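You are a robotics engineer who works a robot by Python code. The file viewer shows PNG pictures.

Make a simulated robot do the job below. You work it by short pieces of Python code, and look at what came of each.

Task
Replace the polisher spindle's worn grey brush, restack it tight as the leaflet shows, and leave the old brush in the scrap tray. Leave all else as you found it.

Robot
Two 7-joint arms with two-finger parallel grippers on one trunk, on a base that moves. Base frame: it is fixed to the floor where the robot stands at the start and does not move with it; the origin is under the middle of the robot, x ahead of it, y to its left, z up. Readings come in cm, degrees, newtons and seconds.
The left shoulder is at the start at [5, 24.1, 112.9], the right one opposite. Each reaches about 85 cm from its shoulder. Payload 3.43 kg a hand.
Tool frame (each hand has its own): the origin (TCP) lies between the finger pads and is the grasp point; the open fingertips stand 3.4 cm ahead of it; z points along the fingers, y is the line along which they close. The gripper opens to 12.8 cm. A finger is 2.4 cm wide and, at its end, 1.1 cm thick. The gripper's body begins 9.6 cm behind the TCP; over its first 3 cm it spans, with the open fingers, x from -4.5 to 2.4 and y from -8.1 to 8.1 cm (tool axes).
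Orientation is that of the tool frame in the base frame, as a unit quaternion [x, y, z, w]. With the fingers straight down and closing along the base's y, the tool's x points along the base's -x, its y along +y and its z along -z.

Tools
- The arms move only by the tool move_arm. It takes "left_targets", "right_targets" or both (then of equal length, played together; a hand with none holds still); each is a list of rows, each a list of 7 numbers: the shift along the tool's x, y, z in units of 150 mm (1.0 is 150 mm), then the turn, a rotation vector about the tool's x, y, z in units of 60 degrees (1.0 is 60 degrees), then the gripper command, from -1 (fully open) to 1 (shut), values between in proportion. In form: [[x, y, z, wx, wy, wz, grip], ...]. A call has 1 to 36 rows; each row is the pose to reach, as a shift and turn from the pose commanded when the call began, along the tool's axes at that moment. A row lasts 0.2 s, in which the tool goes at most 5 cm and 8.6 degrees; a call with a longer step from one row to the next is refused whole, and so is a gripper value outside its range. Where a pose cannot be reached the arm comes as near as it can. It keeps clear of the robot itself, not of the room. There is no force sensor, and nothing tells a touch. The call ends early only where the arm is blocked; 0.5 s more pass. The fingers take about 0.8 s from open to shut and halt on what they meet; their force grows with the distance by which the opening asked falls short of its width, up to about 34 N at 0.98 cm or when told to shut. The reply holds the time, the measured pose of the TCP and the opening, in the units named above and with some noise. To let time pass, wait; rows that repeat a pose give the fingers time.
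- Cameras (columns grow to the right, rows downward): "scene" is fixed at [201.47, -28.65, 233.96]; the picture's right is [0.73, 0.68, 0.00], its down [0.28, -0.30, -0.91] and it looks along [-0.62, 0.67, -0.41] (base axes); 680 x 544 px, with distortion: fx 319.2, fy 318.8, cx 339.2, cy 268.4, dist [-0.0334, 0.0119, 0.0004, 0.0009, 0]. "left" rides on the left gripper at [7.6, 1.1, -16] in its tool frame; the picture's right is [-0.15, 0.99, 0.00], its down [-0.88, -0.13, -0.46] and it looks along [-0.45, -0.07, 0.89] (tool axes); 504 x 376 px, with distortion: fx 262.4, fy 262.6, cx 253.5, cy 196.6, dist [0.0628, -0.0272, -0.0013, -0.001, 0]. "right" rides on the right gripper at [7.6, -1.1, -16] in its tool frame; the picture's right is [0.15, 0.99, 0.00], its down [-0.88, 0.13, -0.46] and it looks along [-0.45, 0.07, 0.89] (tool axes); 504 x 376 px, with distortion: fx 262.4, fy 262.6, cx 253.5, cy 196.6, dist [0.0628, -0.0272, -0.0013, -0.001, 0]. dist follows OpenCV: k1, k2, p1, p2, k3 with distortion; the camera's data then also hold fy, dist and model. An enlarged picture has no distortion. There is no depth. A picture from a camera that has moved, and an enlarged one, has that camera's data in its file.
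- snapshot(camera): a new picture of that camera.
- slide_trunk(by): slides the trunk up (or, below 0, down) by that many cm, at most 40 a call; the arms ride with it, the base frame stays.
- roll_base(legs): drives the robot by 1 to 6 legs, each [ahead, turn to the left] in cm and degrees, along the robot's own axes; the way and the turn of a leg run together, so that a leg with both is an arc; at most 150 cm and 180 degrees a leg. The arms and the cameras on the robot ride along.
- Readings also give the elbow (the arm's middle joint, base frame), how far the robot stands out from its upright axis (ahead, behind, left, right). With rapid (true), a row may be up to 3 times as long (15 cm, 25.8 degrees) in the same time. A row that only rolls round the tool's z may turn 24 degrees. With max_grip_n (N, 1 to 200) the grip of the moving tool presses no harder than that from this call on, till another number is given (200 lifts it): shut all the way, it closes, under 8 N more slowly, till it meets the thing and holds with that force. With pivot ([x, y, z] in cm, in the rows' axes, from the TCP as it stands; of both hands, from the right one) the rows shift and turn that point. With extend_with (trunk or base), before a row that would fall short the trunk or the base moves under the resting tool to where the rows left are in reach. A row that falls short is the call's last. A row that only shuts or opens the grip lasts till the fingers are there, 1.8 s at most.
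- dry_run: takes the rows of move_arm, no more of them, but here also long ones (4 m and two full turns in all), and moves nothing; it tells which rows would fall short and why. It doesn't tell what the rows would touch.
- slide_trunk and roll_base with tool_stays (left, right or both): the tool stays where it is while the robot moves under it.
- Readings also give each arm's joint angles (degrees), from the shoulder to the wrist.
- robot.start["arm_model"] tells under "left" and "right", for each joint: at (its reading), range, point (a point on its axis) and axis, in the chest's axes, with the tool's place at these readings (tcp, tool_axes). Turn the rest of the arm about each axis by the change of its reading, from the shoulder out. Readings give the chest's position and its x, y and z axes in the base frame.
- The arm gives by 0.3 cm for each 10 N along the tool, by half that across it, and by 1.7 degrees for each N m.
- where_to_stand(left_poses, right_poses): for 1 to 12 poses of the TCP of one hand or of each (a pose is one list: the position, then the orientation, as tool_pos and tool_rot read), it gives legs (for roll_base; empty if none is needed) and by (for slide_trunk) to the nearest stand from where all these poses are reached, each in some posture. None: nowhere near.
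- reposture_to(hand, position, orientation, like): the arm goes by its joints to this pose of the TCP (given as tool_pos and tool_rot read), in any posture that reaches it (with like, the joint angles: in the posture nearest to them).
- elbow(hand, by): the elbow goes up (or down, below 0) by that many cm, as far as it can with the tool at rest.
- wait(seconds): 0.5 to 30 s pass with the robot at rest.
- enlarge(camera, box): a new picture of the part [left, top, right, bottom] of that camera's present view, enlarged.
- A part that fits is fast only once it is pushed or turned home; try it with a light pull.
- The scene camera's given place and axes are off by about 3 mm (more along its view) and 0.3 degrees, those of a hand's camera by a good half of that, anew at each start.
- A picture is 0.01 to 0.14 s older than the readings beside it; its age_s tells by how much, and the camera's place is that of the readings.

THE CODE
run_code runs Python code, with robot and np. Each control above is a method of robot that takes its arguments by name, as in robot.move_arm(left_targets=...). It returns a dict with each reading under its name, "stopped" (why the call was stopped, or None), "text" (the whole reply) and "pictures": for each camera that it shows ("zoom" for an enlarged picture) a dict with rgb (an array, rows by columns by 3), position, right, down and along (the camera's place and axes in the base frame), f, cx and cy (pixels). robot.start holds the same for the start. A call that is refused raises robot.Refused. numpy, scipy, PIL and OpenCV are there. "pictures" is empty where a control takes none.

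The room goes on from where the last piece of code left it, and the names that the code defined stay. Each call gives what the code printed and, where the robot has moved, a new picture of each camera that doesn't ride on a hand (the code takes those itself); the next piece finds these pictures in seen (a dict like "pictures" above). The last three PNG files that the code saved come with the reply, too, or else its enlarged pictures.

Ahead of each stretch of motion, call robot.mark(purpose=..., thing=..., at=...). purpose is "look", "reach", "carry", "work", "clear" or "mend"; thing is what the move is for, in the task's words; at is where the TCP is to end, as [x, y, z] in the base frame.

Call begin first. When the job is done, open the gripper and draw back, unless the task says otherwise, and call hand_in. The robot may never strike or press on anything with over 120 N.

Request:
begin()

```text
The code runs in /workdir/runs/start0.
time_s: 0.0
left_tool_pos: [37.53, 43.73, 113.01]
left_tool_rot: [0.0, 1.0, 0.0, 0.001]
left_grip_width: 12.81
left_joint angles: [-3.9, 127.3, 15.7, 93.4, 128.1, -96.4, 12.3]
left_elbow: [8.11, 48.23, 131.83]
right_tool_pos: [30.29, 1.9, 110.36]
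right_tool_rot: [0.0, 1.0, 0.0, 0.0]
right_grip_width: 12.81
right_joint angles: [106.6, 6.2, -66.1, 100.8, -67.6, 110.8, -77.8]
right_elbow: [34.27, -25.61, 122.39]
trunk travel left (down, up): [-30.0, 10.1]
robot x, y, heading: [-0.02, -0.32, 0.1]
stands out: [42.1, 28.0, 55.2, 31.6]
chest position: [-0.05, 0.05, 112.85]
chest axes: [[1.0, 0.0, 0.0], [0.0, 1.0, 0.0], [0.0, 0.0, 1.0]]
at 0 s; pictures: scene
```

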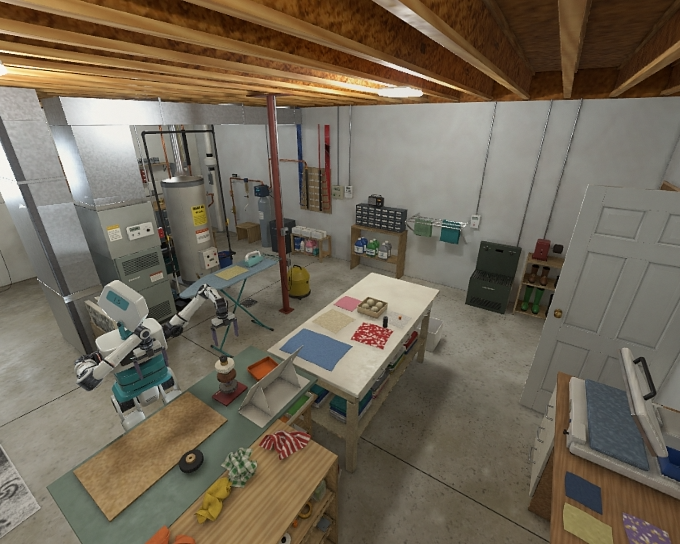

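```python
from PIL import Image
import cv2
print({k:v for k,v in robot.start.items() if k not in ('pictures','text')})
def save(p,name):
    Image.fromarray(p['rgb']).save(name)
r=robot.enlarge(camera='scene',box=[150,320,330,470]); save(r['pictures']['zoom'],'a.png')
r=robot.enlarge(camera='scene',box=[195,340,285,420]); save(r['pictures']['zoom'],'b.png')
print({k:v for k,v in r['pictures']['zoom'].items() if k!='rgb'}, r['pictures']['zoom']['rgb'].shape)
L=robot.snapshot(camera='left')['pictures']['left'];R=robot.snapshot(camera='right')['pictures']['right']
Image.fromarray(np.hstack([L['rgb'],R['rgb']])).save('c.png')
```

```text
{'stopped': None, 'time_s': 0.0, 'left_tool_pos': [37.53, 43.73, 113.01], 'left_tool_rot': [0.0, 1.0, 0.0, 0.001], 'left_grip_width': 12.81, 'left_joint angles': [-3.9, 127.3, 15.7, 93.4, 128.1, -96.4, 12.3], 'left_elbow': [8.11, 48.23, 131.83], 'right_tool_pos': [30.29, 1.9, 110.36], 'right_tool_rot': [0.0, 1.0, 0.0, 0.0], 'right_grip_width': 12.81, 'right_joint angles': [106.6, 6.2, -66.1, 100.8, -67.6, 110.8, -77.8], 'right_elbow': [34.27, -25.61, 122.39], 'trunk travel left (down, up)': [-30.0, 10.1], 'robot x, y, heading': [-0.02, -0.32, 0.1], 'stands out': [42.1, 28.0, 55.2, 31.6], 'chest position': [-0.05, 0.05, 112.85], 'chest axes': [[1.0, 0.0, 0.0], [0.0, 1.0, 0.0], [0.0, 0.0, 1.0]], 'arm_model': {'left': {'at': [-3.9, 127.33, 15.71, 93.43, 128.09, -96.38, 12.33], 'range': [[-66.0, 170.0], [-23.0, 147.0], [-147.0, 147.0], [2.0, 144.0], [-164.0, 164.0], [-115.0, 115.0], [-172.0, 172.0]], 'point': [[5.0, 17.67, 0.0], [5.0, 24.11, 0.0], [5.38, 31.51, 5.63], [8.23, 48.44, 19.05], [17.75, 47.97, 21.36], [37.55, 43.66, 23.67], [37.56, 43.66, 18.17]], 'axis': [[0.0, -1.0, 0.0], [0.9977, 0.0, -0.068], [-0.0412, -0.7951, -0.605], [0.218, 0.5838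, -0.7821], [-0.9709, 0.2114, -0.1128], [-0.2128, -0.9771, 0.0], [-0.0017, 0.0004, 1.0]], 'slides': [False, False, False, False, False, False, False], 'tcp': [37.59, 43.65, 0.07], 'tool_axes': [[-1.0, -0.0008, -0.0017], [-0.0008, 1.0, -0.0004], [0.0017, -0.0004, -1.0]]}, 'right': {'at': [106.57, 6.24, -66.14, 100.81, -67.57, 110.82, -77.75], 'range': [[-66.0, 170.0], [-23.0, 147.0], [-147.0, 147.0], [2.0, 144.0], [-164.0, 164.0], [-115.0, 115.0], [-172.0, 172.0]], 'point': [[5.0, -17.68, 0.0], [5.0, -24.12, 0.0], [13.86, -25.13, 2.64], [34.5, -25.67, 9.62], [34.46, -16.77, 13.75], [30.41, 1.86, 21.0], [30.41, 1.86, 15.5]], 'axis': [[0.0, -1.0, 0.0], [0.2853, 0.0, -0.9585], [0.9528, -0.1087, 0.2836], [-0.303, -0.4021, 0.864], [-0.1983, 0.9134, 0.3555], [-0.9772, -0.2122, 0.0], [-0.0001, 0.0001, -1.0]], 'slides': [False, False, False, False, False, False, False], 'tcp': [30.41, 1.86, -2.6], 'tool_axes': [[-1.0, -0.0001, 0.0001], [-0.0001, 1.0, 0.0001], [-0.0001, 0.0001, -1.0]]}}}
{'position': array([201.47, -28.65, 233.96]), 'right': array([0.7334, 0.6798, 0.    ]), 'down': array([ 0.2807, -0.3028, -0.9108]), 'along': array([-0.6191,  0.668 , -0.4129]), 'f': 2127.0, 'cx': 1008.3, 'cy': -479.1, 'age_s': 0.022} (545, 680, 3)
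at 0 s; pictures: a.png, b.png, c.png
```

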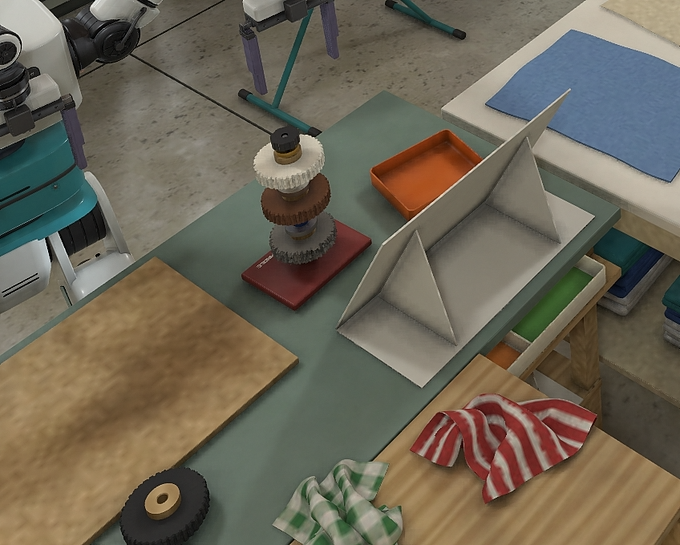

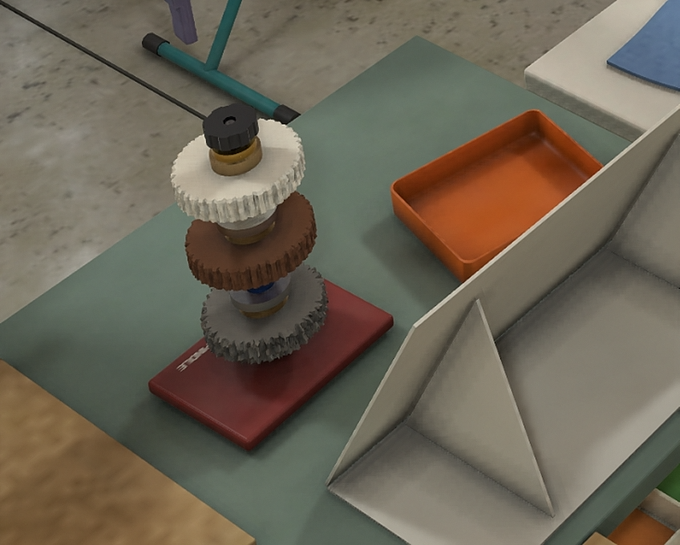

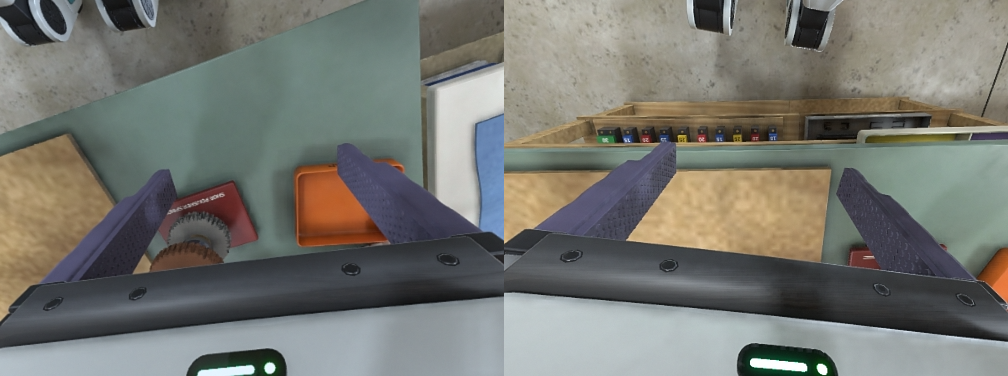

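```python
def zoom(cam,box,name=None):
    r=robot.enlarge(camera=cam,box=box); p=r['pictures']['zoom']
    if name: save(p,name)
    return p
z1=zoom('scene',[205,350,260,408],'a.png')
z2=zoom('scene',[40,350,340,544],'b.png')
z3=zoom('scene',[165,435,220,485],'c.png')
for p in (L,R,robot.start['pictures']['scene']):
    print({k:v for k,v in p.items() if k!='rgb'})
```

```text
{'position': array([ 30.  ,  44.95, 128.91]), 'right': array([ 1.454e-01,  9.893e-01, -5.000e-04]), 'down': array([ 0.8796, -0.129 ,  0.4579]), 'along': array([ 0.453 , -0.0671, -0.889 ]), 'f': 262.4, 'cx': 253.5, 'cy': 196.6, 'fy': 262.6, 'dist': array([ 0.0628, -0.0272, -0.0013, -0.001 ,  0.    ]), 'model': 'radial', 'age_s': 0.037}
{'position': array([ 22.8 ,   0.81, 126.33]), 'right': array([-0.1489,  0.9888,  0.0014]), 'down': array([0.8797, 0.1319, 0.4568]), 'along': array([ 0.4515,  0.0693, -0.8895]), 'f': 262.4, 'cx': 253.5, 'cy': 196.6, 'fy': 262.6, 'dist': array([ 0.0628, -0.0272, -0.0013, -0.001 ,  0.    ]), 'model': 'radial', 'age_s': 0.036}
{'position': array([201.47, -28.65, 233.96]), 'right': array([0.7334, 0.6798, 0.    ]), 'down': array([ 0.2807, -0.3028, -0.9108]), 'along': array([-0.6191,  0.668 , -0.4129]), 'f': 319.2, 'cx': 339.2, 'cy': 268.4, 'fy': 318.8, 'dist': array([-0.0334,  0.0119,  0.0004,  0.0009,  0.    ]), 'model': 'radial', 'age_s': 0.022}
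at 0 s; pictures: a.png, b.png, c.png
```

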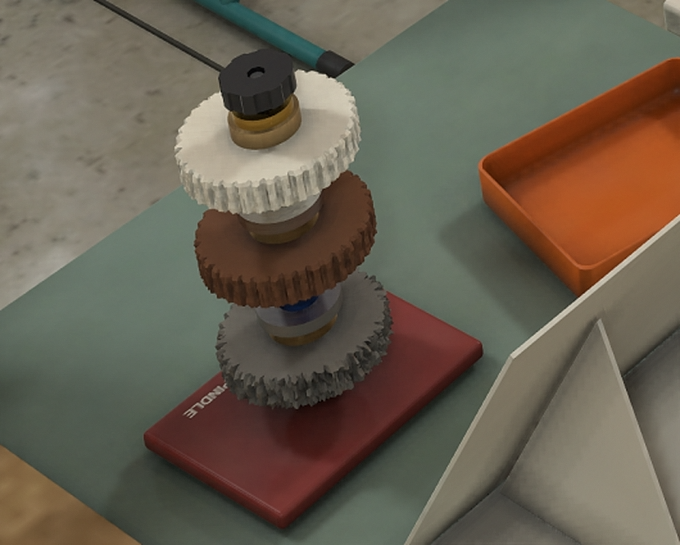

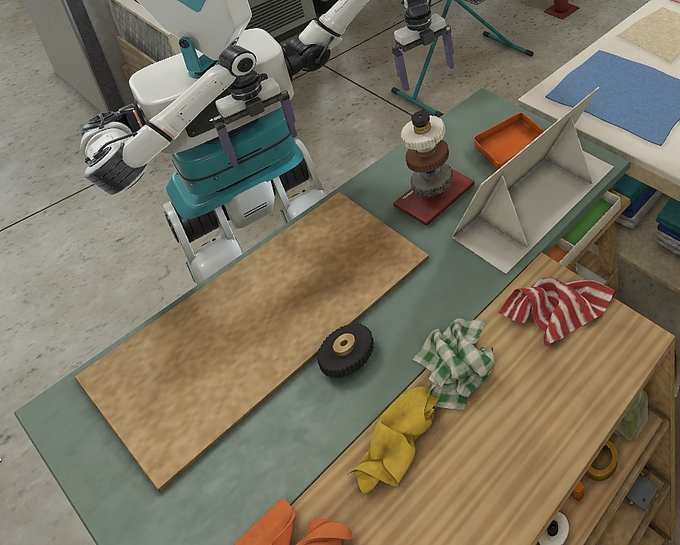

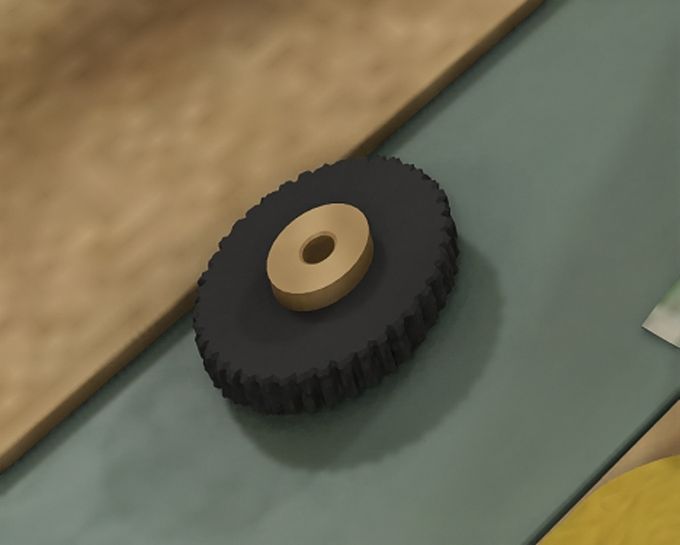

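```python
from scipy.spatial.transform import Rotation as Rot
def ray(p,u,v):
    fy=p.get('fy',p['f'])
    if 'dist' in p and p['dist'] is not None:
        K=np.array([[p['f'],0,p['cx']],[0,fy,p['cy']],[0,0,1.]])
        x,y=cv2.undistortPoints(np.array([[[u,v]]],float),K,np.array(p['dist'],float))[0,0]
    else:
        x,y=(u-p['cx'])/p['f'],(v-p['cy'])/fy
    d=np.array(p['right'])*x+np.array(p['down'])*y+np.array(p['along'])
    return np.array(p['position'],float),d/np.linalg.norm(d)
def onz(p,u,v,z):
    o,d=ray(p,u,v); return o+d*(z-o[2])/d[2]
def tri(*obs):
    A=np.zeros((3,3));b=np.zeros(3);rs=[]
    for p,u,v in obs:
        o,d=ray(p,u,v);M=np.eye(3)-np.outer(d,d);A+=M;b+=M@o;rs.append((o,M))
    X=np.linalg.solve(A,b)
    return X.round(2),[round(float(np.linalg.norm(M@(X-o))),2) for o,M in rs]
def proj(p,X):
    X=np.atleast_2d(np.array(X,float))-np.array(p['position'])
    c=np.stack([X@np.array(p['right']),X@np.array(p['down']),X@np.array(p['along'])],1)
    fy=p.get('fy',p['f'])
    K=np.array([[p['f'],0,p['cx']],[0,fy,p['cy']],[0,0,1.]])
    dist=np.array(p['dist'],float) if 'dist' in p and p['dist'] is not None else np.zeros(5)
    return cv2.projectPoints(c,np.zeros(3),np.zeros(3),K,dist)[0][:,0]
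zl=zoom('left',[130,140,420,290],'a.png')
zl2=zoom('left',[140,170,270,280],'b.png')
zr=zoom('right',[250,120,504,300],'c.png')
za=zoom('scene',[195,340,285,420])
print(zl['rgb'].shape,zl2['rgb'].shape,zr['rgb'].shape)
```

```text
(376, 504, 3) (376, 504, 3) (376, 504, 3)
at 0 s; pictures: a.png, b.png, c.png
```

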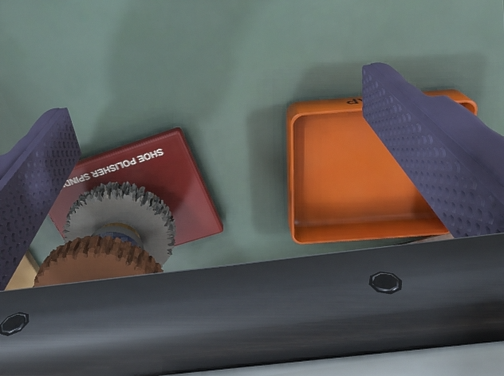

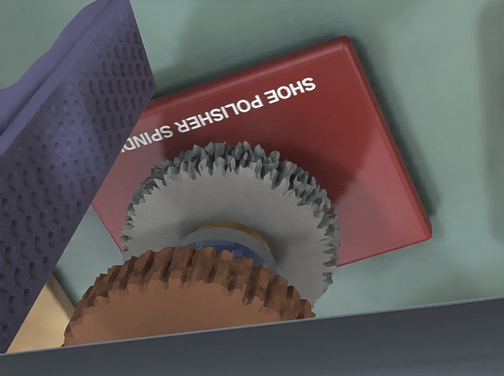

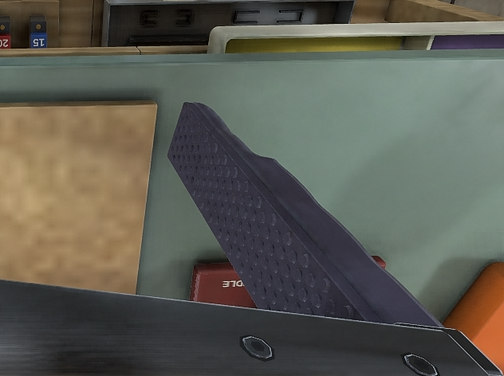

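```python
print('plate far-left',tri((zl2,429,236),(za,391,318)))
print('plate near-right',tri((zr,196,266),(za,151,382)))
print('tray near-right',tri((zl,290,105),(za,393,184)))
print('tray far-right',tri((zl,294,241),(za,466,265)))
print('mat near-left',tri((zr,156,102),(z2,339,194)))
print('mat near-left',tri((L,70,133),(z2,339,194)))
print('bench corner', tri((L,419,-18),(z2,483,88)))
```

```text
plate far-left (array([60.27, 40.99, 87.38]), [0.21, 0.21])
plate near-right (array([50.84, 22.47, 87.04]), [0.1, 0.1])
tray near-right (array([46.36, 49.74, 88.64]), [0.21, 0.21])
tray far-right (array([61.39, 48.54, 89.21]), [0.25, 0.25])
mat near-left (array([36.1 , 14.38, 86.35]), [0.42, 0.42])
mat near-left (array([36.21, 14.18, 86.07]), [0.25, 0.25])
bench corner (array([24.77, 66.78, 85.7 ]), [0.19, 0.19])
at 0 s; pictures: none, as the robot has not moved
```

```python
def onaxis(p,u,v,xy):
    o,d=ray(p,u,v); t=((np.array(xy)-o[:2])@d[:2])/(d[:2]@d[:2]); return (o+d*t).round(2)
for n,(u,v) in dict(knobtop=(256,73),whitehub=(264,112),whitetop=(268,133),browntop=(286,228),greytop=(304,333)).items():
    print(n,onaxis(z1,u,v,(55.5,31.7)))
for n,(u,v) in dict(a=(146,437),b=(283,521),c=(481,345)).items(): print('plate',onz(z1,u,v,87.2).round(1))
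for (u,v) in [(339,194),(429,257),(159,489),(76,377)]: print('mat',onz(z2,u,v,86.2).round(1))
for (u,v) in [(483,88),(15,412),(631,165),(290,505)]: print('bench',onz(z2,u,v,85.5).round(1))
for (u,v) in [(454,238),(507,274),(614,168)]: print('leaflet foot',onz(z2,u,v,85.7).round(1))
for (u,v) in [(393,184),(466,265),(533,112)]: print('tray',onz(za,u,v,89).round(1))
for z in (88,89,90):
    print('new brush hub', onz(z3,318,248,z).round(1), np.linalg.norm(onz(z3,270,278,z)-onz(z3,367,215,z)), np.linalg.norm(onz(z3,205,350,z)-onz(z3,440,185,z)))
print(onz(z2,487,185,100).round(1),onz(z2,599,89,100).round(1))
```

```text
knobtop [ 55.47  31.64 112.99]
whitehub [ 55.49  31.67 109.94]
whitetop [ 55.49  31.67 108.29]
browntop [ 55.49  31.67 100.64]
greytop [55.44 31.56 91.93]
plate [51.3 22.1 87.2]
plate [63.8 24.7 87.2]
plate [60.1 41.  87.2]
mat [36.1 14.  86.2]
mat [72.5 20.3 86.2]
mat [ 81.9 -38.7  86.2]
mat [ 45.5 -44.8  86.2]
bench [24.6 66.7 85.5]
bench [ 44.5 -54.6  85.5]
bench [86.  76.  85.5]
bench [101.5 -23.4  85.5]
leaflet foot [71.5 27.7 85.7]
leaflet foot [90.2 30.7 85.7]
leaflet foot [83.5 71.7 85.7]
tray [46.8 49.8 89. ]
tray [61.2 48.4 89. ]
tray [48.  65.4 89. ]
new brush hub [80.5 -4.  88. ] 4.32263799267398 10.637293382996361
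new brush hub [81.3 -4.1 89. ] 4.293022769375307 10.564415242526396
new brush hub [82.2 -4.3 90. ] 4.263407546076638 10.49153710205643
[ 75.8  36.5 100. ] [ 67.8  80.7 100. ]
at 0 s; pictures: none, as the robot has not moved
```

```python
from scipy.spatial.transform import Slerp
S=dict(last=robot.start)
cmd={h:dict(p=np.array(robot.start[h+'_tool_pos'],float),R=Rot.from_quat(robot.start[h+'_tool_rot']),g=-1.0) for h in ('left','right')}
def ori(yaw,pitch,camtop=True):
    y,p=np.radians([yaw,pitch])
    z=np.array([np.cos(p)*np.cos(y),np.cos(p)*np.sin(y),-np.sin(p)])
    x=np.array([np.sin(p)*np.cos(y),np.sin(p)*np.sin(y),np.cos(p)])
    if not camtop: x=-x
    return Rot.from_matrix(np.stack([x,np.cross(z,x),z],1))
def gw(w): return float(np.clip(1-2*w/12.8,-1,1))
def seg(p0,R0,g0,p1,R1,g1,v=3.5,w=7.5,n=None,ease=True):
    p0=np.array(p0,float);p1=np.array(p1,float)
    ang=np.degrees((R0.inv()*R1).magnitude())
    k=1.3 if ease else 1
    if n is None: n=max(1,int(np.ceil(k*max(np.linalg.norm(p1-p0)/v,ang/w))))
    sl=Slerp([0,1],Rot.concatenate([R0,R1]));out=[]
    for i in range(1,n+1):
        t=i/n
        s=0.5*t+0.5*(3*t*t-2*t**3) if ease else t
        out.append((p0+(p1-p0)*s,sl(min(s,1)),g0+(g1-g0)*s))
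    return out
def torows(h,poses):
    c=cmd[h];rows=[]
    for p,R,g in poses:
        rows.append(list(c['R'].inv().apply(np.array(p)-c['p'])/15)+list(np.degrees((c['R'].inv()*R).as_rotvec())/60)+[float(np.clip(g,-1,1))])
    return [[float(x) for x in r] for r in rows]
def show(r,hs=('left','right')):
    print('t',r['time_s'],'stopped',r['stopped'],'chest z',r['chest position'][2])
    for h in hs:
        e=np.array(r[h+'_tool_pos'])-cmd[h]['p']
        er=np.degrees((Rot.from_quat(r[h+'_tool_rot'])*cmd[h]['R'].inv()).as_rotvec())
        print(' ',h,r[h+'_tool_pos'],'err',e.round(2),er.round(1),'w',r[h+'_grip_width'],'q',r[h+'_joint angles'],'elb',r[h+'_elbow'])
def play(left=None,right=None,quiet=False,**kw):
    P={h:list(x) for h,x in (('left',left),('right',right)) if x}
    n=max(len(x) for x in P.values())
    for h in P: P[h]+= [P[h][-1]]*(n-len(P[h]))
    for i in range(0,n,36):
        a={h+'_targets':torows(h,P[h][i:i+36]) for h in P}
        r=robot.move_arm(**a,**kw); S['last']=r
        for h in P:
            p,R,g=P[h][i:i+36][-1]; cmd[h]=dict(p=np.array(p,float),R=R,g=g)
        if r['stopped']:
            print('STOPPED',r['text']); show(r); raise RuntimeError('stopped')
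    if not quiet: show(r,list(P))
    return r
def dry(left=None,right=None):
    P={h:list(x) for h,x in (('left',left),('right',right)) if x}
    n=max(len(x) for x in P.values())
    for h in P:
        P[h]+= [P[h][-1]]*(n-len(P[h]))
        if n>36: P[h]=[P[h][int(round(i))] for i in np.linspace(0,n-1,36)]
    r=robot.dry_run(**{h+'_targets':torows(h,P[h]) for h in P}); print(r['text']); return r
def to(h,p=None,R=None,g=None,**k):
    c=cmd[h]
    return seg(c['p'],c['R'],c['g'],c['p'] if p is None else p,c['R'] if R is None else R,c['g'] if g is None else g,**k)
def snap(cam,name=None):
    p=robot.snapshot(camera=cam)['pictures'][cam]
    if name: save(p,name)
    return p
path=to('left',[41,42,118],ori(3,47,False))
dry(left=path)
```

```text
every row is in reach
at 0 s; pictures: scene
```

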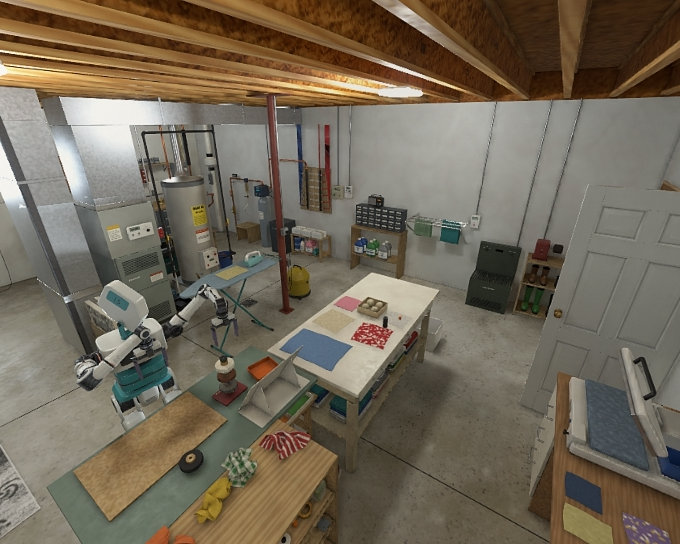

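```python
CAM={'left':dict(pos=[7.6,1.1,-16]),'right':dict(pos=[7.6,-1.1,-16])}
for h,p in (('left',L),('right',R)):
    Rt=Rot.from_quat(robot.start[h+'_tool_rot']);pt=np.array(robot.start[h+'_tool_pos'])
    CAM[h]=dict(position=Rt.inv().apply(p['position']-pt),**{k:Rt.inv().apply(p[k]) for k in('right','down','along')})
    print(CAM[h])
def vcam(h,p,Rt):
    d={k:L[k] for k in('f','fy','cx','cy','dist')}
    d['position']=np.array(p)+Rt.apply(CAM[h]['position'])
    for k in('right','down','along'): d[k]=Rt.apply(CAM[h][k])
    return d
pts=[[71.5,27.7,86],[64.8,68.7,86],[79,29,108],[72,70,108],[55.5,31.7,113],[55.5,31.7,90]]
for p,yaw,pit in (([41,42,118],3,47),([42,43,116],3,35),([43,43,115],0,28),([44,43,116],0,25)):
    c=vcam('left',p,ori(yaw,pit,False));print(c['position'].round(1),proj(c,pts).round(0).tolist())
```

```text
{'position': array([  7.49818497,   1.22      , -15.91502818]), 'right': array([-1.45398709e-01,  9.89300000e-01,  7.90798709e-04]), 'down': array([-0.88051404, -0.129     , -0.45613989]), 'along': array([-0.4512211 , -0.0671    ,  0.88990422])}
{'position': array([  7.49,  -1.09, -15.97]), 'right': array([ 0.1489,  0.9888, -0.0014]), 'down': array([-0.8797,  0.1319, -0.4568]), 'along': array([-0.4515,  0.0693,  0.8895])}
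[ 24.6  42.4 124.5] [[181.0, 111.0], [384.0, 62.0], [198.0, 217.0], [406.0, 183.0], [174.0, 204.0], [173.0, 62.0]]
[ 24.6  43.3 119. ] [[160.0, 71.0], [392.0, 12.0], [188.0, 189.0], [402.0, 155.0], [159.0, 195.0], [145.0, 19.0]]
[ 25.4  44.2 115.9] [[158.0, 44.0], [418.0, -34.0], [194.0, 171.0], [419.0, 133.0], [162.0, 189.0], [135.0, -9.0]]
[ 26.4  44.2 115.9] [[149.0, 20.0], [426.0, -66.0], [190.0, 157.0], [422.0, 116.0], [156.0, 174.0], [122.0, -42.0]]
at 0 s; pictures: none, as the robot has not moved
```

```python
robot.mark(purpose='look',thing='leaflet',at=[42,43,116])
play(left=to('left',[42,43,116],ori(1,36,False)))
L1=snap('left')
Image.fromarray(L1['rgb'][::-1,::-1]).resize((1008,752),Image.LANCZOS).save('a.png')
zz=zoom('left',[140,0,430,215]); Image.fromarray(zz['rgb'][::-1,::-1]).resize((1008,752),Image.LANCZOS).save('b.png')
```

```text
t 2.4 stopped None chest z 112.9
  left [42.07, 42.99, 116.04] err [ 0.07 -0.01  0.04] [-0.   0.2  0. ] w 12.81 q [59.7, 111.7, -29.4, 126.7, 94.4, -59.5, 29.5] elb [-3.21, 53.14, 119.99]
at 2 s; pictures: scene, a.png, b.png
```

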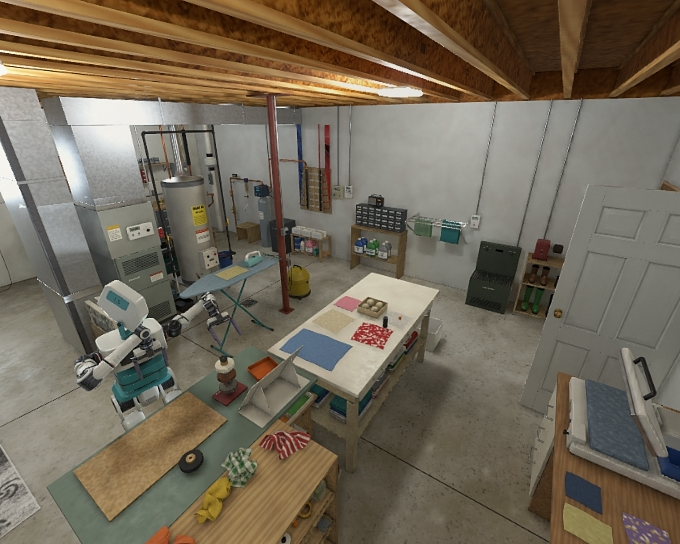

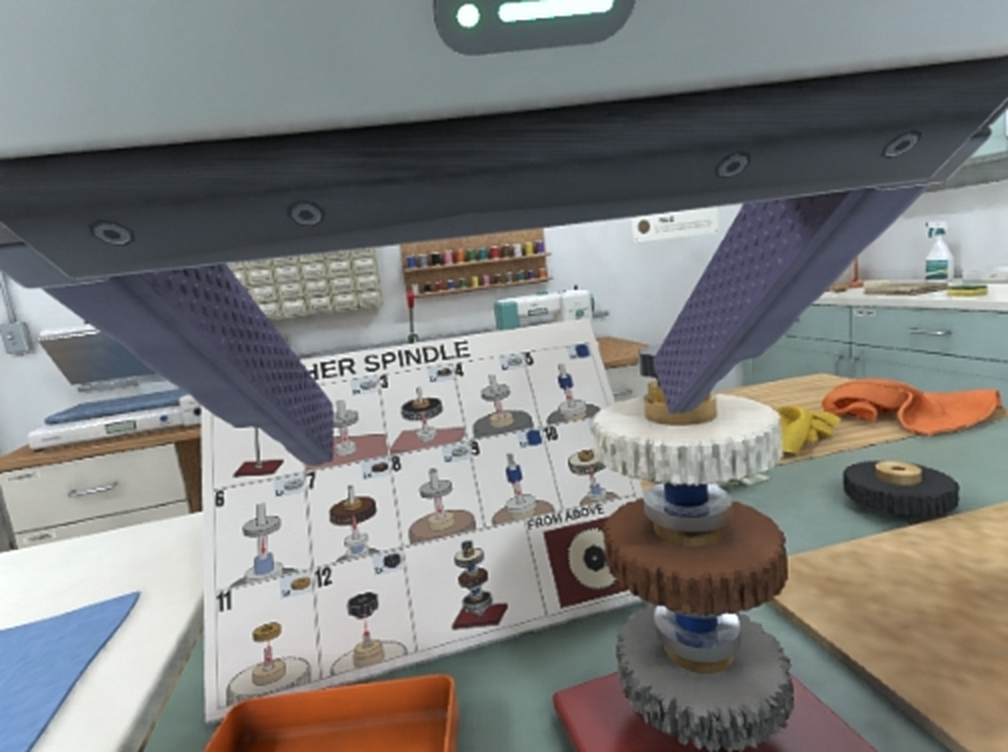

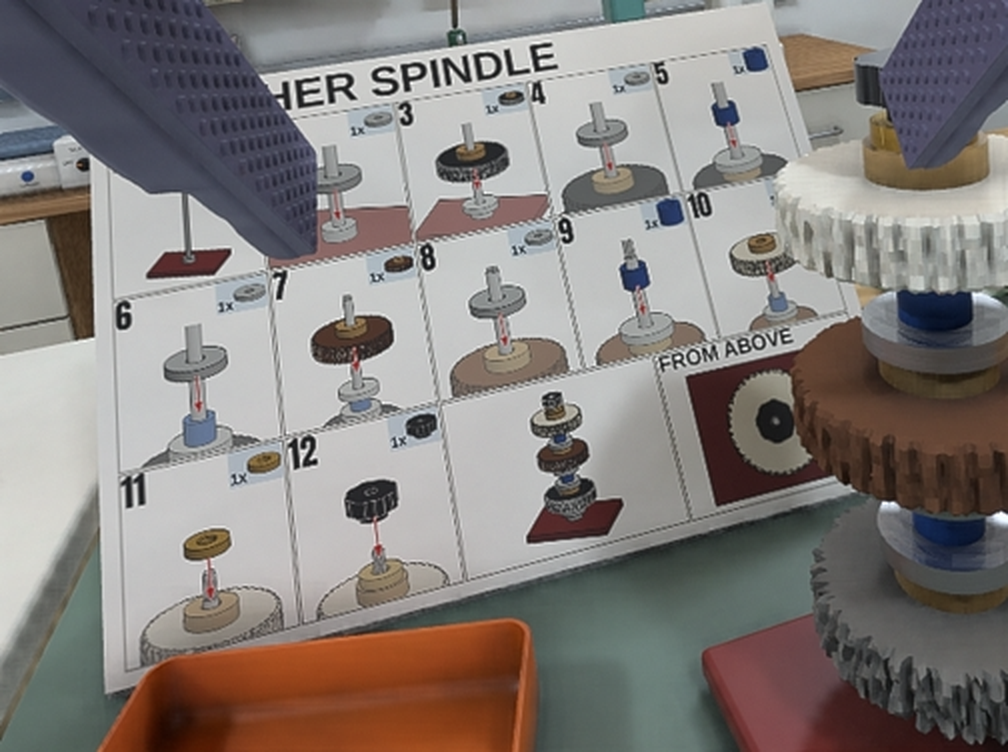

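```python
def zflip(cam,box,name,sc=2):
    p=zoom(cam,box); Image.fromarray(p['rgb'][::-1,::-1]).resize((504*sc,376*sc),Image.LANCZOS).save(name); return p
a=zflip('left',[270,110,370,190],'a.png')
b=zflip('left',[185,110,295,205],'b.png')
c=zflip('left',[290,20,410,140],'c.png')
```

```text
at 2 s; pictures: a.png, b.png, c.png
```

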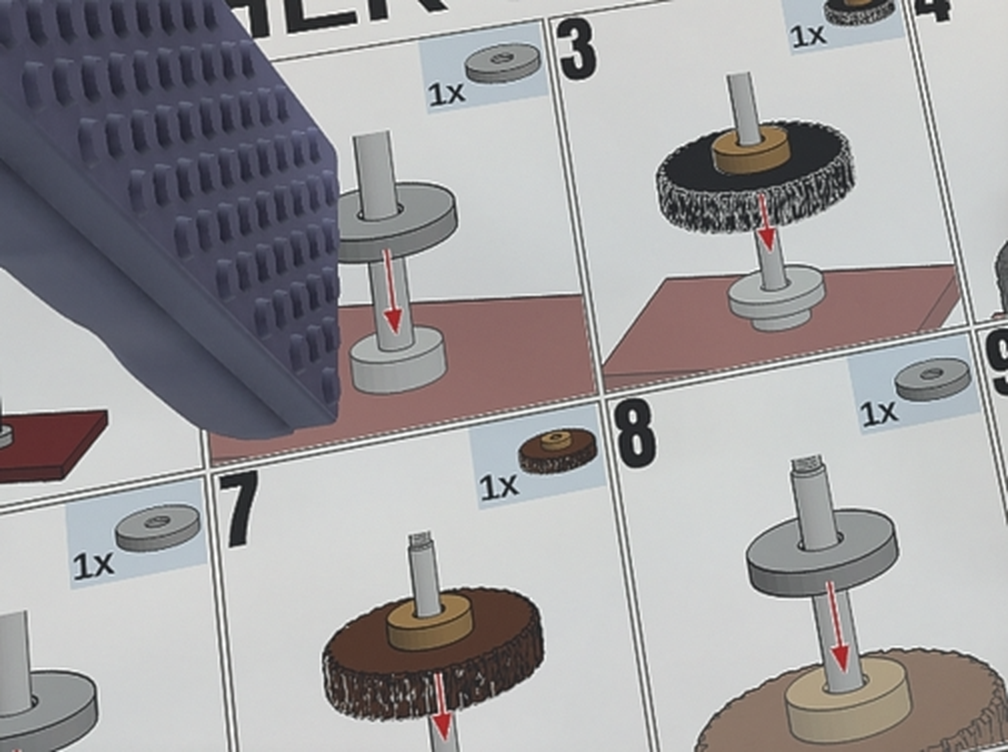

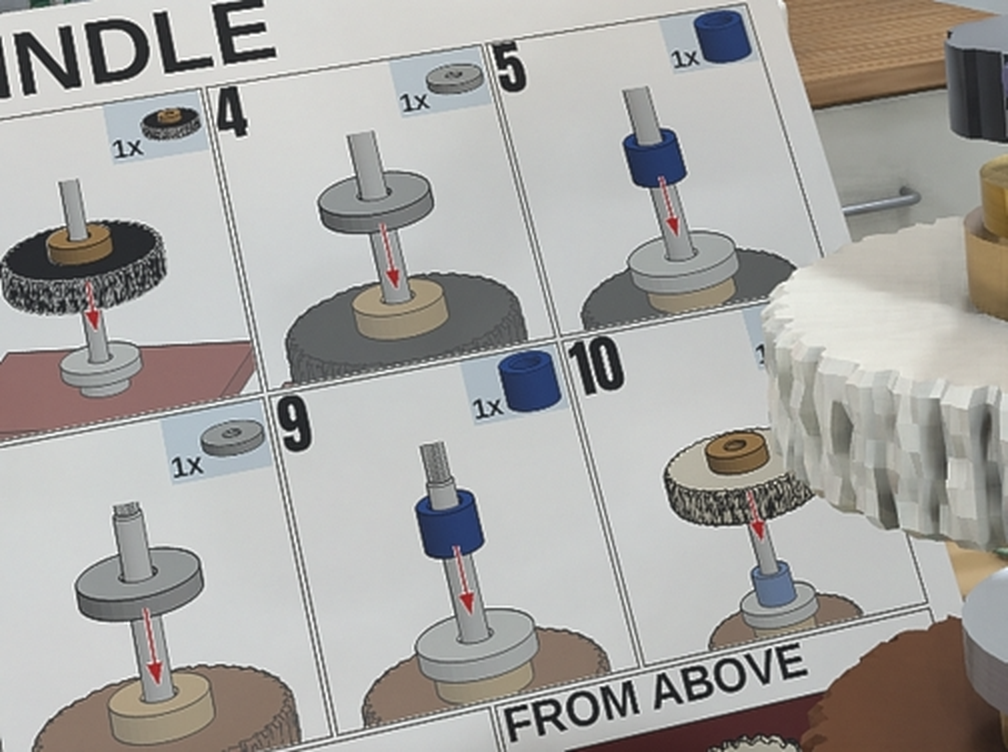

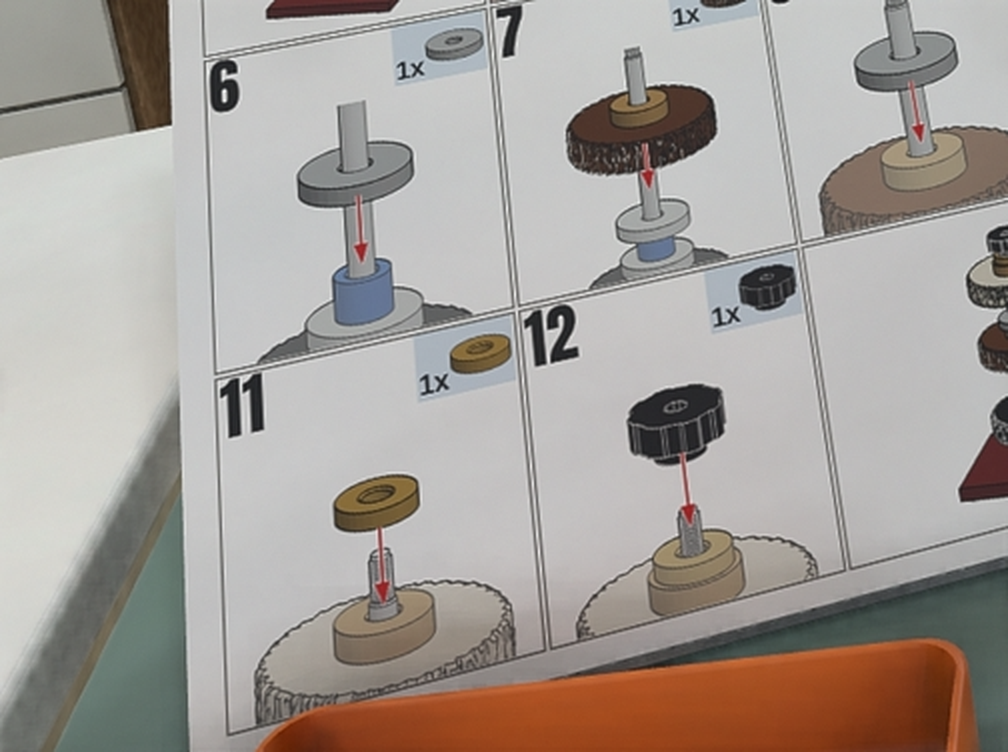

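```python
sA=zflip('left',[105,120,225,210],'a.png')
sB=zflip('left',[95,0,225,130],'b.png')
c=zflip('left',[200,50,300,125],'c.png')
```

```text
at 2 s; pictures: a.png, b.png, c.png
```

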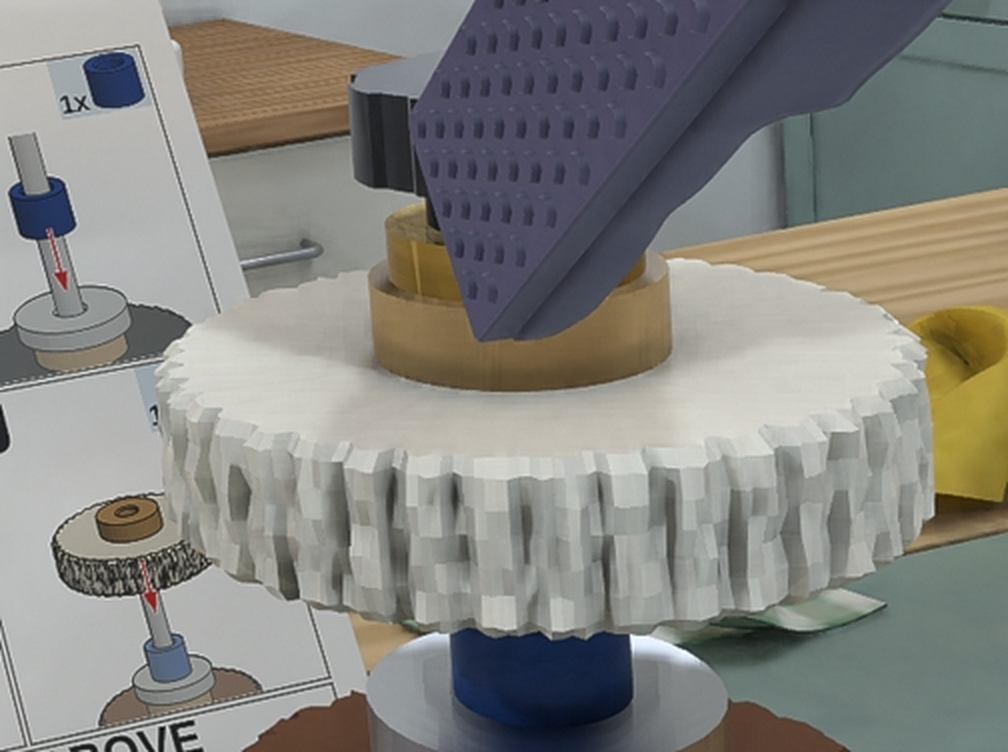

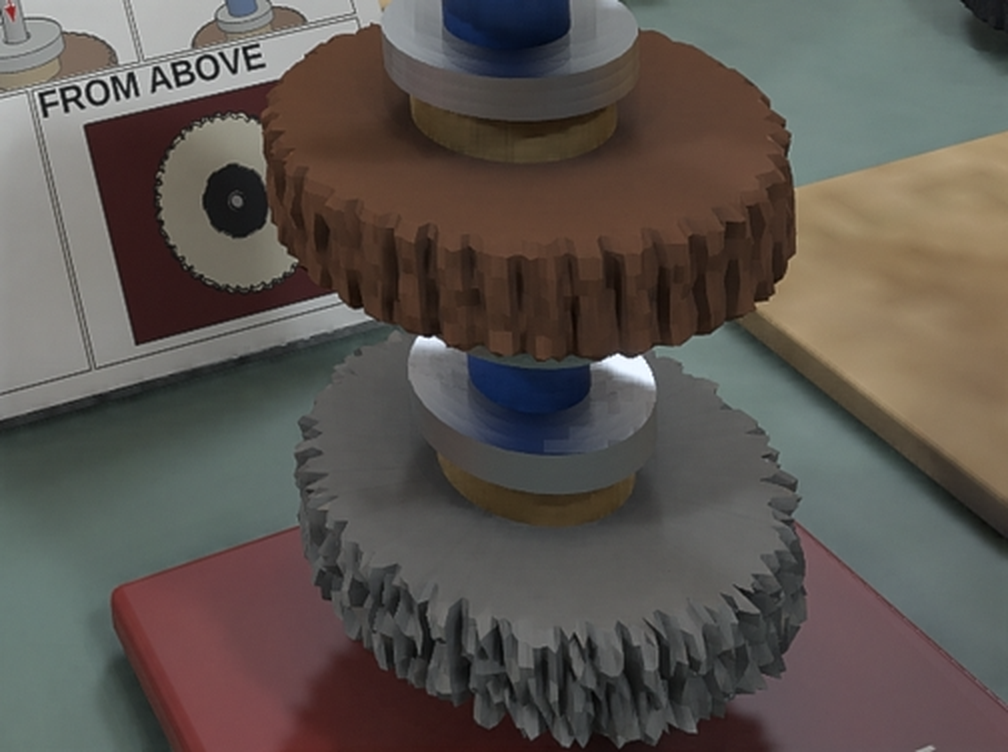

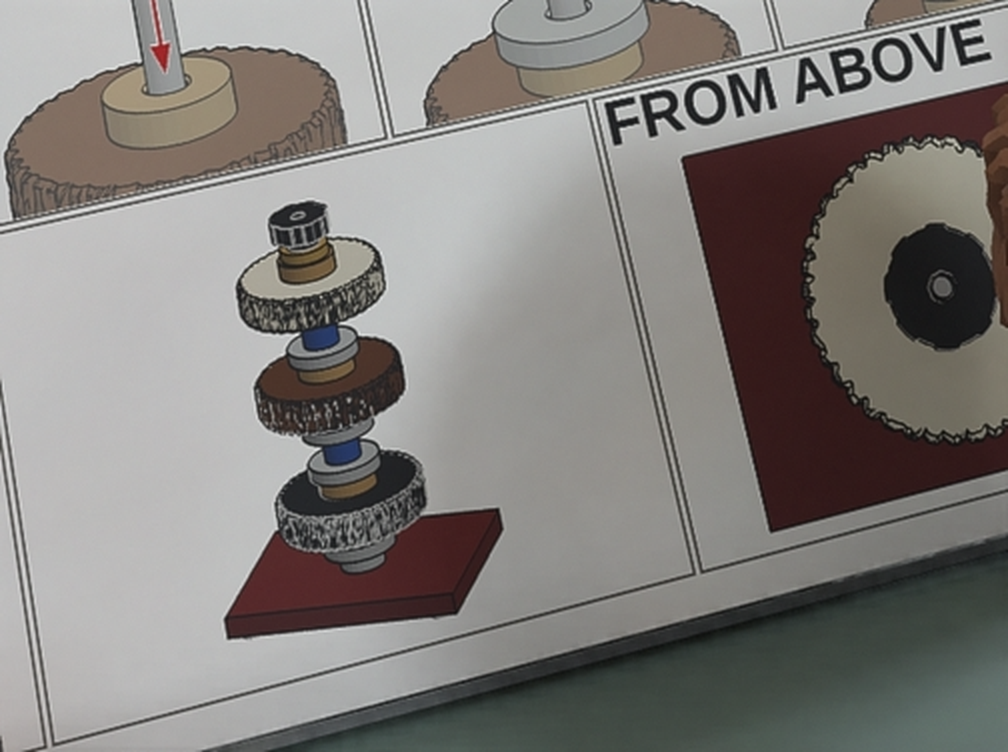

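```python
def uf(U,V,sc=2): return 503.5-(U+.5)/sc,375.5-(V+.5)/sc
AX=np.array([55.5,31.7])
def bearing(p,U,V):
    o,d=ray(p,*uf(U,V)); return np.arctan2(d[1],d[0])
def part(p,l,r,fronts,name):
    b1,b2=bearing(p,*l),bearing(p,*r); o=p['position']; D=np.linalg.norm(AX-o[:2])
    rad=D*np.sin(abs(b1-b2)/2); bm=(b1+b2)/2; b0=np.arctan2(*(AX-o[:2])[::-1])
    zs=[]
    for U,V in fronts:
        o,d=ray(p,*uf(U,V)); n=np.linalg.norm(d[:2]); db=np.arctan2(d[1],d[0])-bm
        t=D*np.cos(db)-np.sqrt(max(rad**2-(D*np.sin(db))**2,0)); zs.append(round(o[2]+t*d[2]/n,2))
    print(name,'dia',round(2*rad,2),'lateral',round((bm-b0)*D,2),'z',zs)
part(sA,(350,130),(350+2*(510-350),125),[(400,97),(400,191)],'knob?')
part(sA,(386,245),(646,245),[(420,245),(420,290)],'brass')
part(sA,(370,315),(671,305),[(420,298),(520,391)],'white hub')
part(sA,(158,400),(932,400),[(540,458),(560,636)],'white')
part(sA,(452,670),(633,670),[(543,727)],'spacer9')
part(sB,(383,50),(638,50),[(512,78),(514,121)],'flange8')
part(sB,(412,110),(617,110),[(516,162)],'brown hub')
part(sB,(265,160),(795,170),[(535,255),(545,360)],'brown')
part(sB,(469,375),(591,375),[(531,414)],'spacer5')
part(sB,(408,385),(657,395),[(535,454),(538,493)],'flange4')
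part(sB,(440,465),(636,478),[(541,525)],'grey hub')
part(sB,(296,490),(803,520),[(560,635),(570,745)],'grey')
print(L1['position'])
print('plate corner',tri((sB,*uf(118,592)),(zl2,343,41)), tri((sB,*uf(118,592)),(zl2,429,236)),tri((sB,*uf(118,592)),(z1,481,345)))
```

```text
knob? dia 4.37 lateral 0.13 z [np.float64(113.46), np.float64(112.11)]
brass dia 3.58 lateral 0.14 z [np.float64(111.23), np.float64(110.56)]
white hub dia 4.18 lateral 0.15 z [np.float64(110.55), np.float64(109.3)]
white dia 10.64 lateral 0.13 z [np.float64(109.47), np.float64(107.12)]
spacer9 dia 2.58 lateral 0.15 z [np.float64(103.95)]
flange8 dia 5.13 lateral 0.16 z [np.float64(103.92), np.float64(103.0)]
brown hub dia 4.16 lateral 0.14 z [np.float64(101.85)]
brown dia 10.66 lateral 0.13 z [np.float64(101.84), np.float64(99.73)]
spacer5 dia 2.55 lateral 0.16 z [np.float64(95.57)]
flange4 dia 5.19 lateral 0.17 z [np.float64(95.64), np.float64(94.74)]
grey hub dia 4.12 lateral 0.15 z [np.float64(93.55)]
grey dia 10.58 lateral 0.17 z [np.float64(93.88), np.float64(91.45)]
[ 24.81  43.92 119.23]
plate corner (array([ 39.63,  42.11, 106.21]), [0.64, 0.64]) (array([59.98, 41.17, 87.91]), [0.06, 0.06]) (array([60.42, 40.97, 87.48]), [0.11, 0.11])
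at 2 s; pictures: none, as the robot has not moved
```

```python
from scipy.optimize import least_squares
AM=robot.start['arm_model']
def fk(h,q,chest=np.array([0,0,112.9])):
    m=AM[h];Rr=Rot.identity();t=np.zeros(3);pts=[]
    for i in range(7):
        P=np.array(m['point'][i]);pts.append(Rr.apply(P)+t+chest)
        Ri=Rot.from_rotvec(np.array(m['axis'][i])*np.radians(q[i]-m['at'][i]))
        t=t+Rr.apply(P-Ri.apply(P));Rr=Rr*Ri
    return Rr.apply(m['tcp'])+t+chest,Rr*Rot.from_matrix(np.array(m['tool_axes']).T),pts
def ik(h,p,Rt,q0,cz):
    rg=np.array(AM[h]['range']);ch=np.array([0,0,cz])
    def f(q):
        a,b,_=fk(h,q,ch)
        return np.r_[a-p,np.degrees((b*Rt.inv()).as_rotvec())*0.5,(q-q0)*0.002]
    s=least_squares(f,np.clip(q0,rg[:,0]+3,rg[:,1]-3),bounds=(rg[:,0]+2,rg[:,1]-2))
    return s.x.round(0),round(float(np.linalg.norm(s.fun[:6])),2)
print(fk('left',S['last']['left_joint angles'])[0])
ql=np.array(robot.start['left_joint angles']);qr=np.array(robot.start['right_joint angles'])
def tcp_for(tip,Rt,off): return np.array(tip,float)-Rt.apply(off)
for cz in (113,118,122):
    print('cz',cz)
    for n,tip,yaw,pit in [('knob',(55.5,31.7,111.5),0,90),('brush up',(55.5,31.7,117.6),0,90),('mat',(55,-3,90),-25,90),('mat',(45,-12,87),-35,90),('fl4',(55.5,31.7,95),5,52),('fl4up',(55.5,31.7,114.5),5,52),('mat3',(68,-2,87),-20,52),('tray',(54,57,90),25,52),('newL',(81.5,-4.2,89.7),-20,30)]:
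        Rt=ori(yaw,pit,False);print('  L',n,*ik('left',tcp_for(tip,Rt,[0,0,3.4]),Rt,ql,cz))
    for n,tip,yaw,pit in [('new',(81.5,-4.2,89.7),15,38),('sp low',(55.5,31.7,93.7),48,38),('sp up',(55.5,31.7,117.6),48,38)]:
        Rt=ori(yaw,pit,False);print('  R',n,*ik('right',tcp_for(tip,Rt,[1.2,0,3.4]),Rt,qr,cz))
```

```text
[ 42.07748979  42.98471941 115.94970175]
cz 113
  L knob [ -62.  145.   87.   55.  102. -113.   22.] 0.94
  L brush up [ -53.  145.   80.   54.  108. -113.   20.] 3.39
  L mat [-64. 145.  67. 104. 108. -59.  38.] 16.54
  L mat [-64. 145.  68. 118. 104. -52.  43.] 20.48
  L fl4 [-38. 125.  32. 118.  71. -49.  71.] 0.0
  L fl4up [-12. 140.  27. 102. 114. -56.  42.] 0.0
  L mat3 [-64. 145.  54. 105.  68. -30.  64.] 14.49
  L tray [-26. 104.  13.  99.  70. -47.  53.] 0.0
  L newL [-64. 145.  50.  98.  33. -18.  91.] 20.87
  R new [  87.    5.  -98.   39. -112.   35. -145.] 0.0
  R sp low [  94.  -19.  -99.   60. -119.   41. -131.] 0.0
  R sp up [ 121.  -21.  -90.   45.  -82.   53. -154.] 0.98
cz 118
  L knob [ -56.  145.   66.   59.  115. -101.   21.] 0.01
  L brush up [ -60.  145.   86.   55.  103. -113.   21.] 1.34
  L mat [-64. 145.  61. 106. 106. -53.  39.] 17.53
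  L mat [-64. 145.  62. 120. 101. -47.  43.] 21.73
  L fl4 [-48. 123.  35. 119.  60. -48.  78.] 0.0
  L fl4up [-16. 136.  26. 109. 105. -51.  49.] 0.0
  L mat3 [-64. 145.  48. 106.  62. -26.  69.] 16.53
  L tray [-39. 104.  17.  98.  63. -40.  60.] 0.0
  L newL [-64. 145.  46.  99.  25. -17.  99.] 23.04
  R new [  83.    2. -101.   34. -113.   30. -145.] 0.0
  R sp low [  89.  -20. -103.   59. -124.   37. -127.] 0.0
  R sp up [ 115.  -21.  -90.   49.  -91.   51. -150.] 0.12
cz 122
  L knob [-53. 145.  53.  65. 122. -91.  20.] 0.0
  L brush up [ -62.  145.   82.   56.  104. -110.   22.] 0.03
  L mat [-64. 145.  56. 108. 104. -48.  39.] 18.65
  L mat [-64. 145.  57. 121.  98. -43.  44.] 23.02
  L fl4 [-57. 122.  38. 118.  51. -47.  82.] 0.0
  L fl4up [-20. 133.  27. 113.  96. -50.  56.] 0.0
  L mat3 [-64. 145.  45. 107.  57. -23.  74.] 18.45
  L tray [-51. 105.  22.  95.  57. -35.  67.] 0.0
  L newL [-64. 145.  38.  98. 162.  14. -38.] 25.34
  R new [  78.   -1. -102.   26. -110.   25. -149.] 0.01
  R sp low [  85.  -21. -107.   56. -128.   34. -124.] 0.0
  R sp up [ 106.  -20.  -85.   53. -104.   53. -146.] 0.0
at 2 s; pictures: none, as the robot has not moved
```

```python
rng=np.random.default_rng(0)
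def ikm(h,p,Rt,cz,q0,n=0):
    rg=np.array(AM[h]['range']);ch=np.array([0,0,cz]);mid=rg.mean(1);half=(rg[:,1]-rg[:,0])/2
    def f(q):
        a,b,_=fk(h,q,ch)
        return np.r_[a-p,np.degrees((b*Rt.inv()).as_rotvec())*0.5,0.15*((q-mid)/half)**3]
    s=least_squares(f,q0,bounds=(rg[:,0]+1,rg[:,1]-1),max_nfev=60)
    return s.x.round(0),round(float(np.linalg.norm(s.fun[:6])),2),fk(h,s.x,ch)[2][3].round(0)
q0=np.array([90,70,-70,90,120,-70,20.])
for cz in (118,122):
    print('cz',cz)
    for n,tip,yaw,pit in [('knob',(55.5,31.7,111.5),0,90),('brush up',(55.5,31.7,117.6),0,90),('mat',(55,-3,90),-25,90),('mat',(45,-12,87),-35,90),('mat',(42,9,87),-15,90),('fl4',(55.5,31.7,95),5,52),('fl4up',(55.5,31.7,114.5),5,52),('mat3',(68,-2,87),-20,52),('tray',(54,57,90),25,52),('newL',(81.5,-4.2,89.7),-20,30)]:
        Rt=ori(yaw,pit,False);print('  L',n,*ikm('left',tcp_for(tip,Rt,[0,0,3.4]),Rt,cz,q0))
```

```text
cz 118
  L knob [ 120.   36. -105.   59.  109. -104.   22.] 0.0 [ 28.  41. 130.]
  L brush up [ 125.   30. -107.   47.  112. -111.   16.] 0.0 [ 28.  38. 133.]
  L mat [ 90.  -4. -93.  50.  92. -88.  29.] 0.0 [ 36.  20. 118.]
  L mat [ 87. -11. -94.  63.  89. -85.  39.] 0.0 [ 35.  16. 116.]
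  L mat [  92.   29. -100.  105.   89.  -81.   61.] 0.0 [ 33.  37. 119.]
  L fl4 [ 74.  67. -74. 119.  53. -72.  59.] 0.0 [ 18.  52. 115.]
  L fl4up [115.  62. -86. 109.  79. -87.  51.] 0.0 [ 20.  51. 125.]
  L mat3 [ 71.  10. -78.  69.  45. -61.  43.] 0.0 [ 34.  28. 108.]
  L tray [ 40.  83. -48.  98.  56. -55.  48.] 0.0 [  9.  55. 115.]
  L newL [ 71.  -6. -76.  29.  36. -25.  35.] 0.0 [ 34.  19. 109.]
cz 122
  L knob [ 115.   39. -104.   65.  107. -101.   25.] 0.0 [ 28.  42. 132.]
  L brush up [ 122.   34. -106.   56.  110. -106.   21.] 0.0 [ 28.  40. 135.]
  L mat [ 85.  -4. -92.  49.  87. -86.  29.] 0.0 [ 36.  20. 119.]
  L mat [ 81. -11. -94.  61.  84. -84.  39.] 0.0 [ 35.  16. 117.]
  L mat [ 85.  29. -99. 104.  83. -80.  61.] 0.0 [ 33.  37. 119.]
  L fl4 [ 64.  66. -71. 118.  47. -69.  60.] 0.0 [ 18.  52. 116.]
  L fl4up [108.  65. -85. 113.  75. -84.  53.] 0.0 [ 19.  51. 127.]
  L mat3 [ 66.   9. -76.  66.  40. -58.  42.] 0.0 [ 33.  27. 110.]
  L tray [ 35.  81. -48.  95.  52. -51.  51.] 0.0 [ 10.  54. 117.]
  L newL [ 69. -14. -73.  11.  45. -15.  21.] 0.04 [ 33.  15. 112.]
at 2 s; pictures: none, as the robot has not moved
```

```python
pts=[[55.5,31.7,113],[55.5,31.7,95],[45,5,87],[65,5,87],[81.5,-4.2,90]]
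for p,yaw,pit in (([50,-27,116],60,35),([50,-27,116],65,30),([48,-26,118],50,22),([50,-28,114],55,25),([50,-28,112],68,35)):
    Rt=ori(yaw,pit,False);c=vcam('right',p,Rt);print(c['position'].round(1),proj(c,pts).round(0).tolist(), ikm('right',np.array(p),Rt,120,qr))
```

```text
[ 42.3 -42.6 119. ] [[326.0, 221.0], [331.0, 158.0], [373.0, 67.0], [269.0, 84.0], [178.0, 83.0]] (array([  55.,   63.,  -21.,  122.,  -90.,   78., -171.]), 10.99, array([ 18., -51., 113.]))
[ 43.6 -43.4 117.5] [[309.0, 202.0], [317.0, 140.0], [364.0, 50.0], [258.0, 61.0], [160.0, 54.0]] (array([  49.,   57.,  -11.,  123.,  -90.,   82., -171.]), 13.29, array([ 19., -50., 110.]))
[ 37.5 -40.2 117. ] [[366.0, 173.0], [379.0, 101.0], [431.0, -19.0], [302.0, 16.0], [203.0, 26.0]] (array([  37.,   82.,  -17.,  130.,  -90.,   43., -171.]), 6.64, array([  9., -55., 117.]))
[ 40.8 -43.1 114. ] [[350.0, 197.0], [360.0, 130.0], [411.0, 35.0], [293.0, 55.0], [197.0, 59.0]] (array([ 149.,   82., -146.,  128.,  -94.,   22., -171.]), 9.69, array([  9., -55., 124.]))
[ 44.5 -44.5 115. ] [[295.0, 232.0], [301.0, 171.0], [344.0, 96.0], [246.0, 100.0], [150.0, 93.0]] (array([ 146.,   72., -146.,  129.,  -96.,   24., -171.]), 14.57, array([ 12., -53., 128.]))
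at 2 s; pictures: none, as the robot has not moved
```

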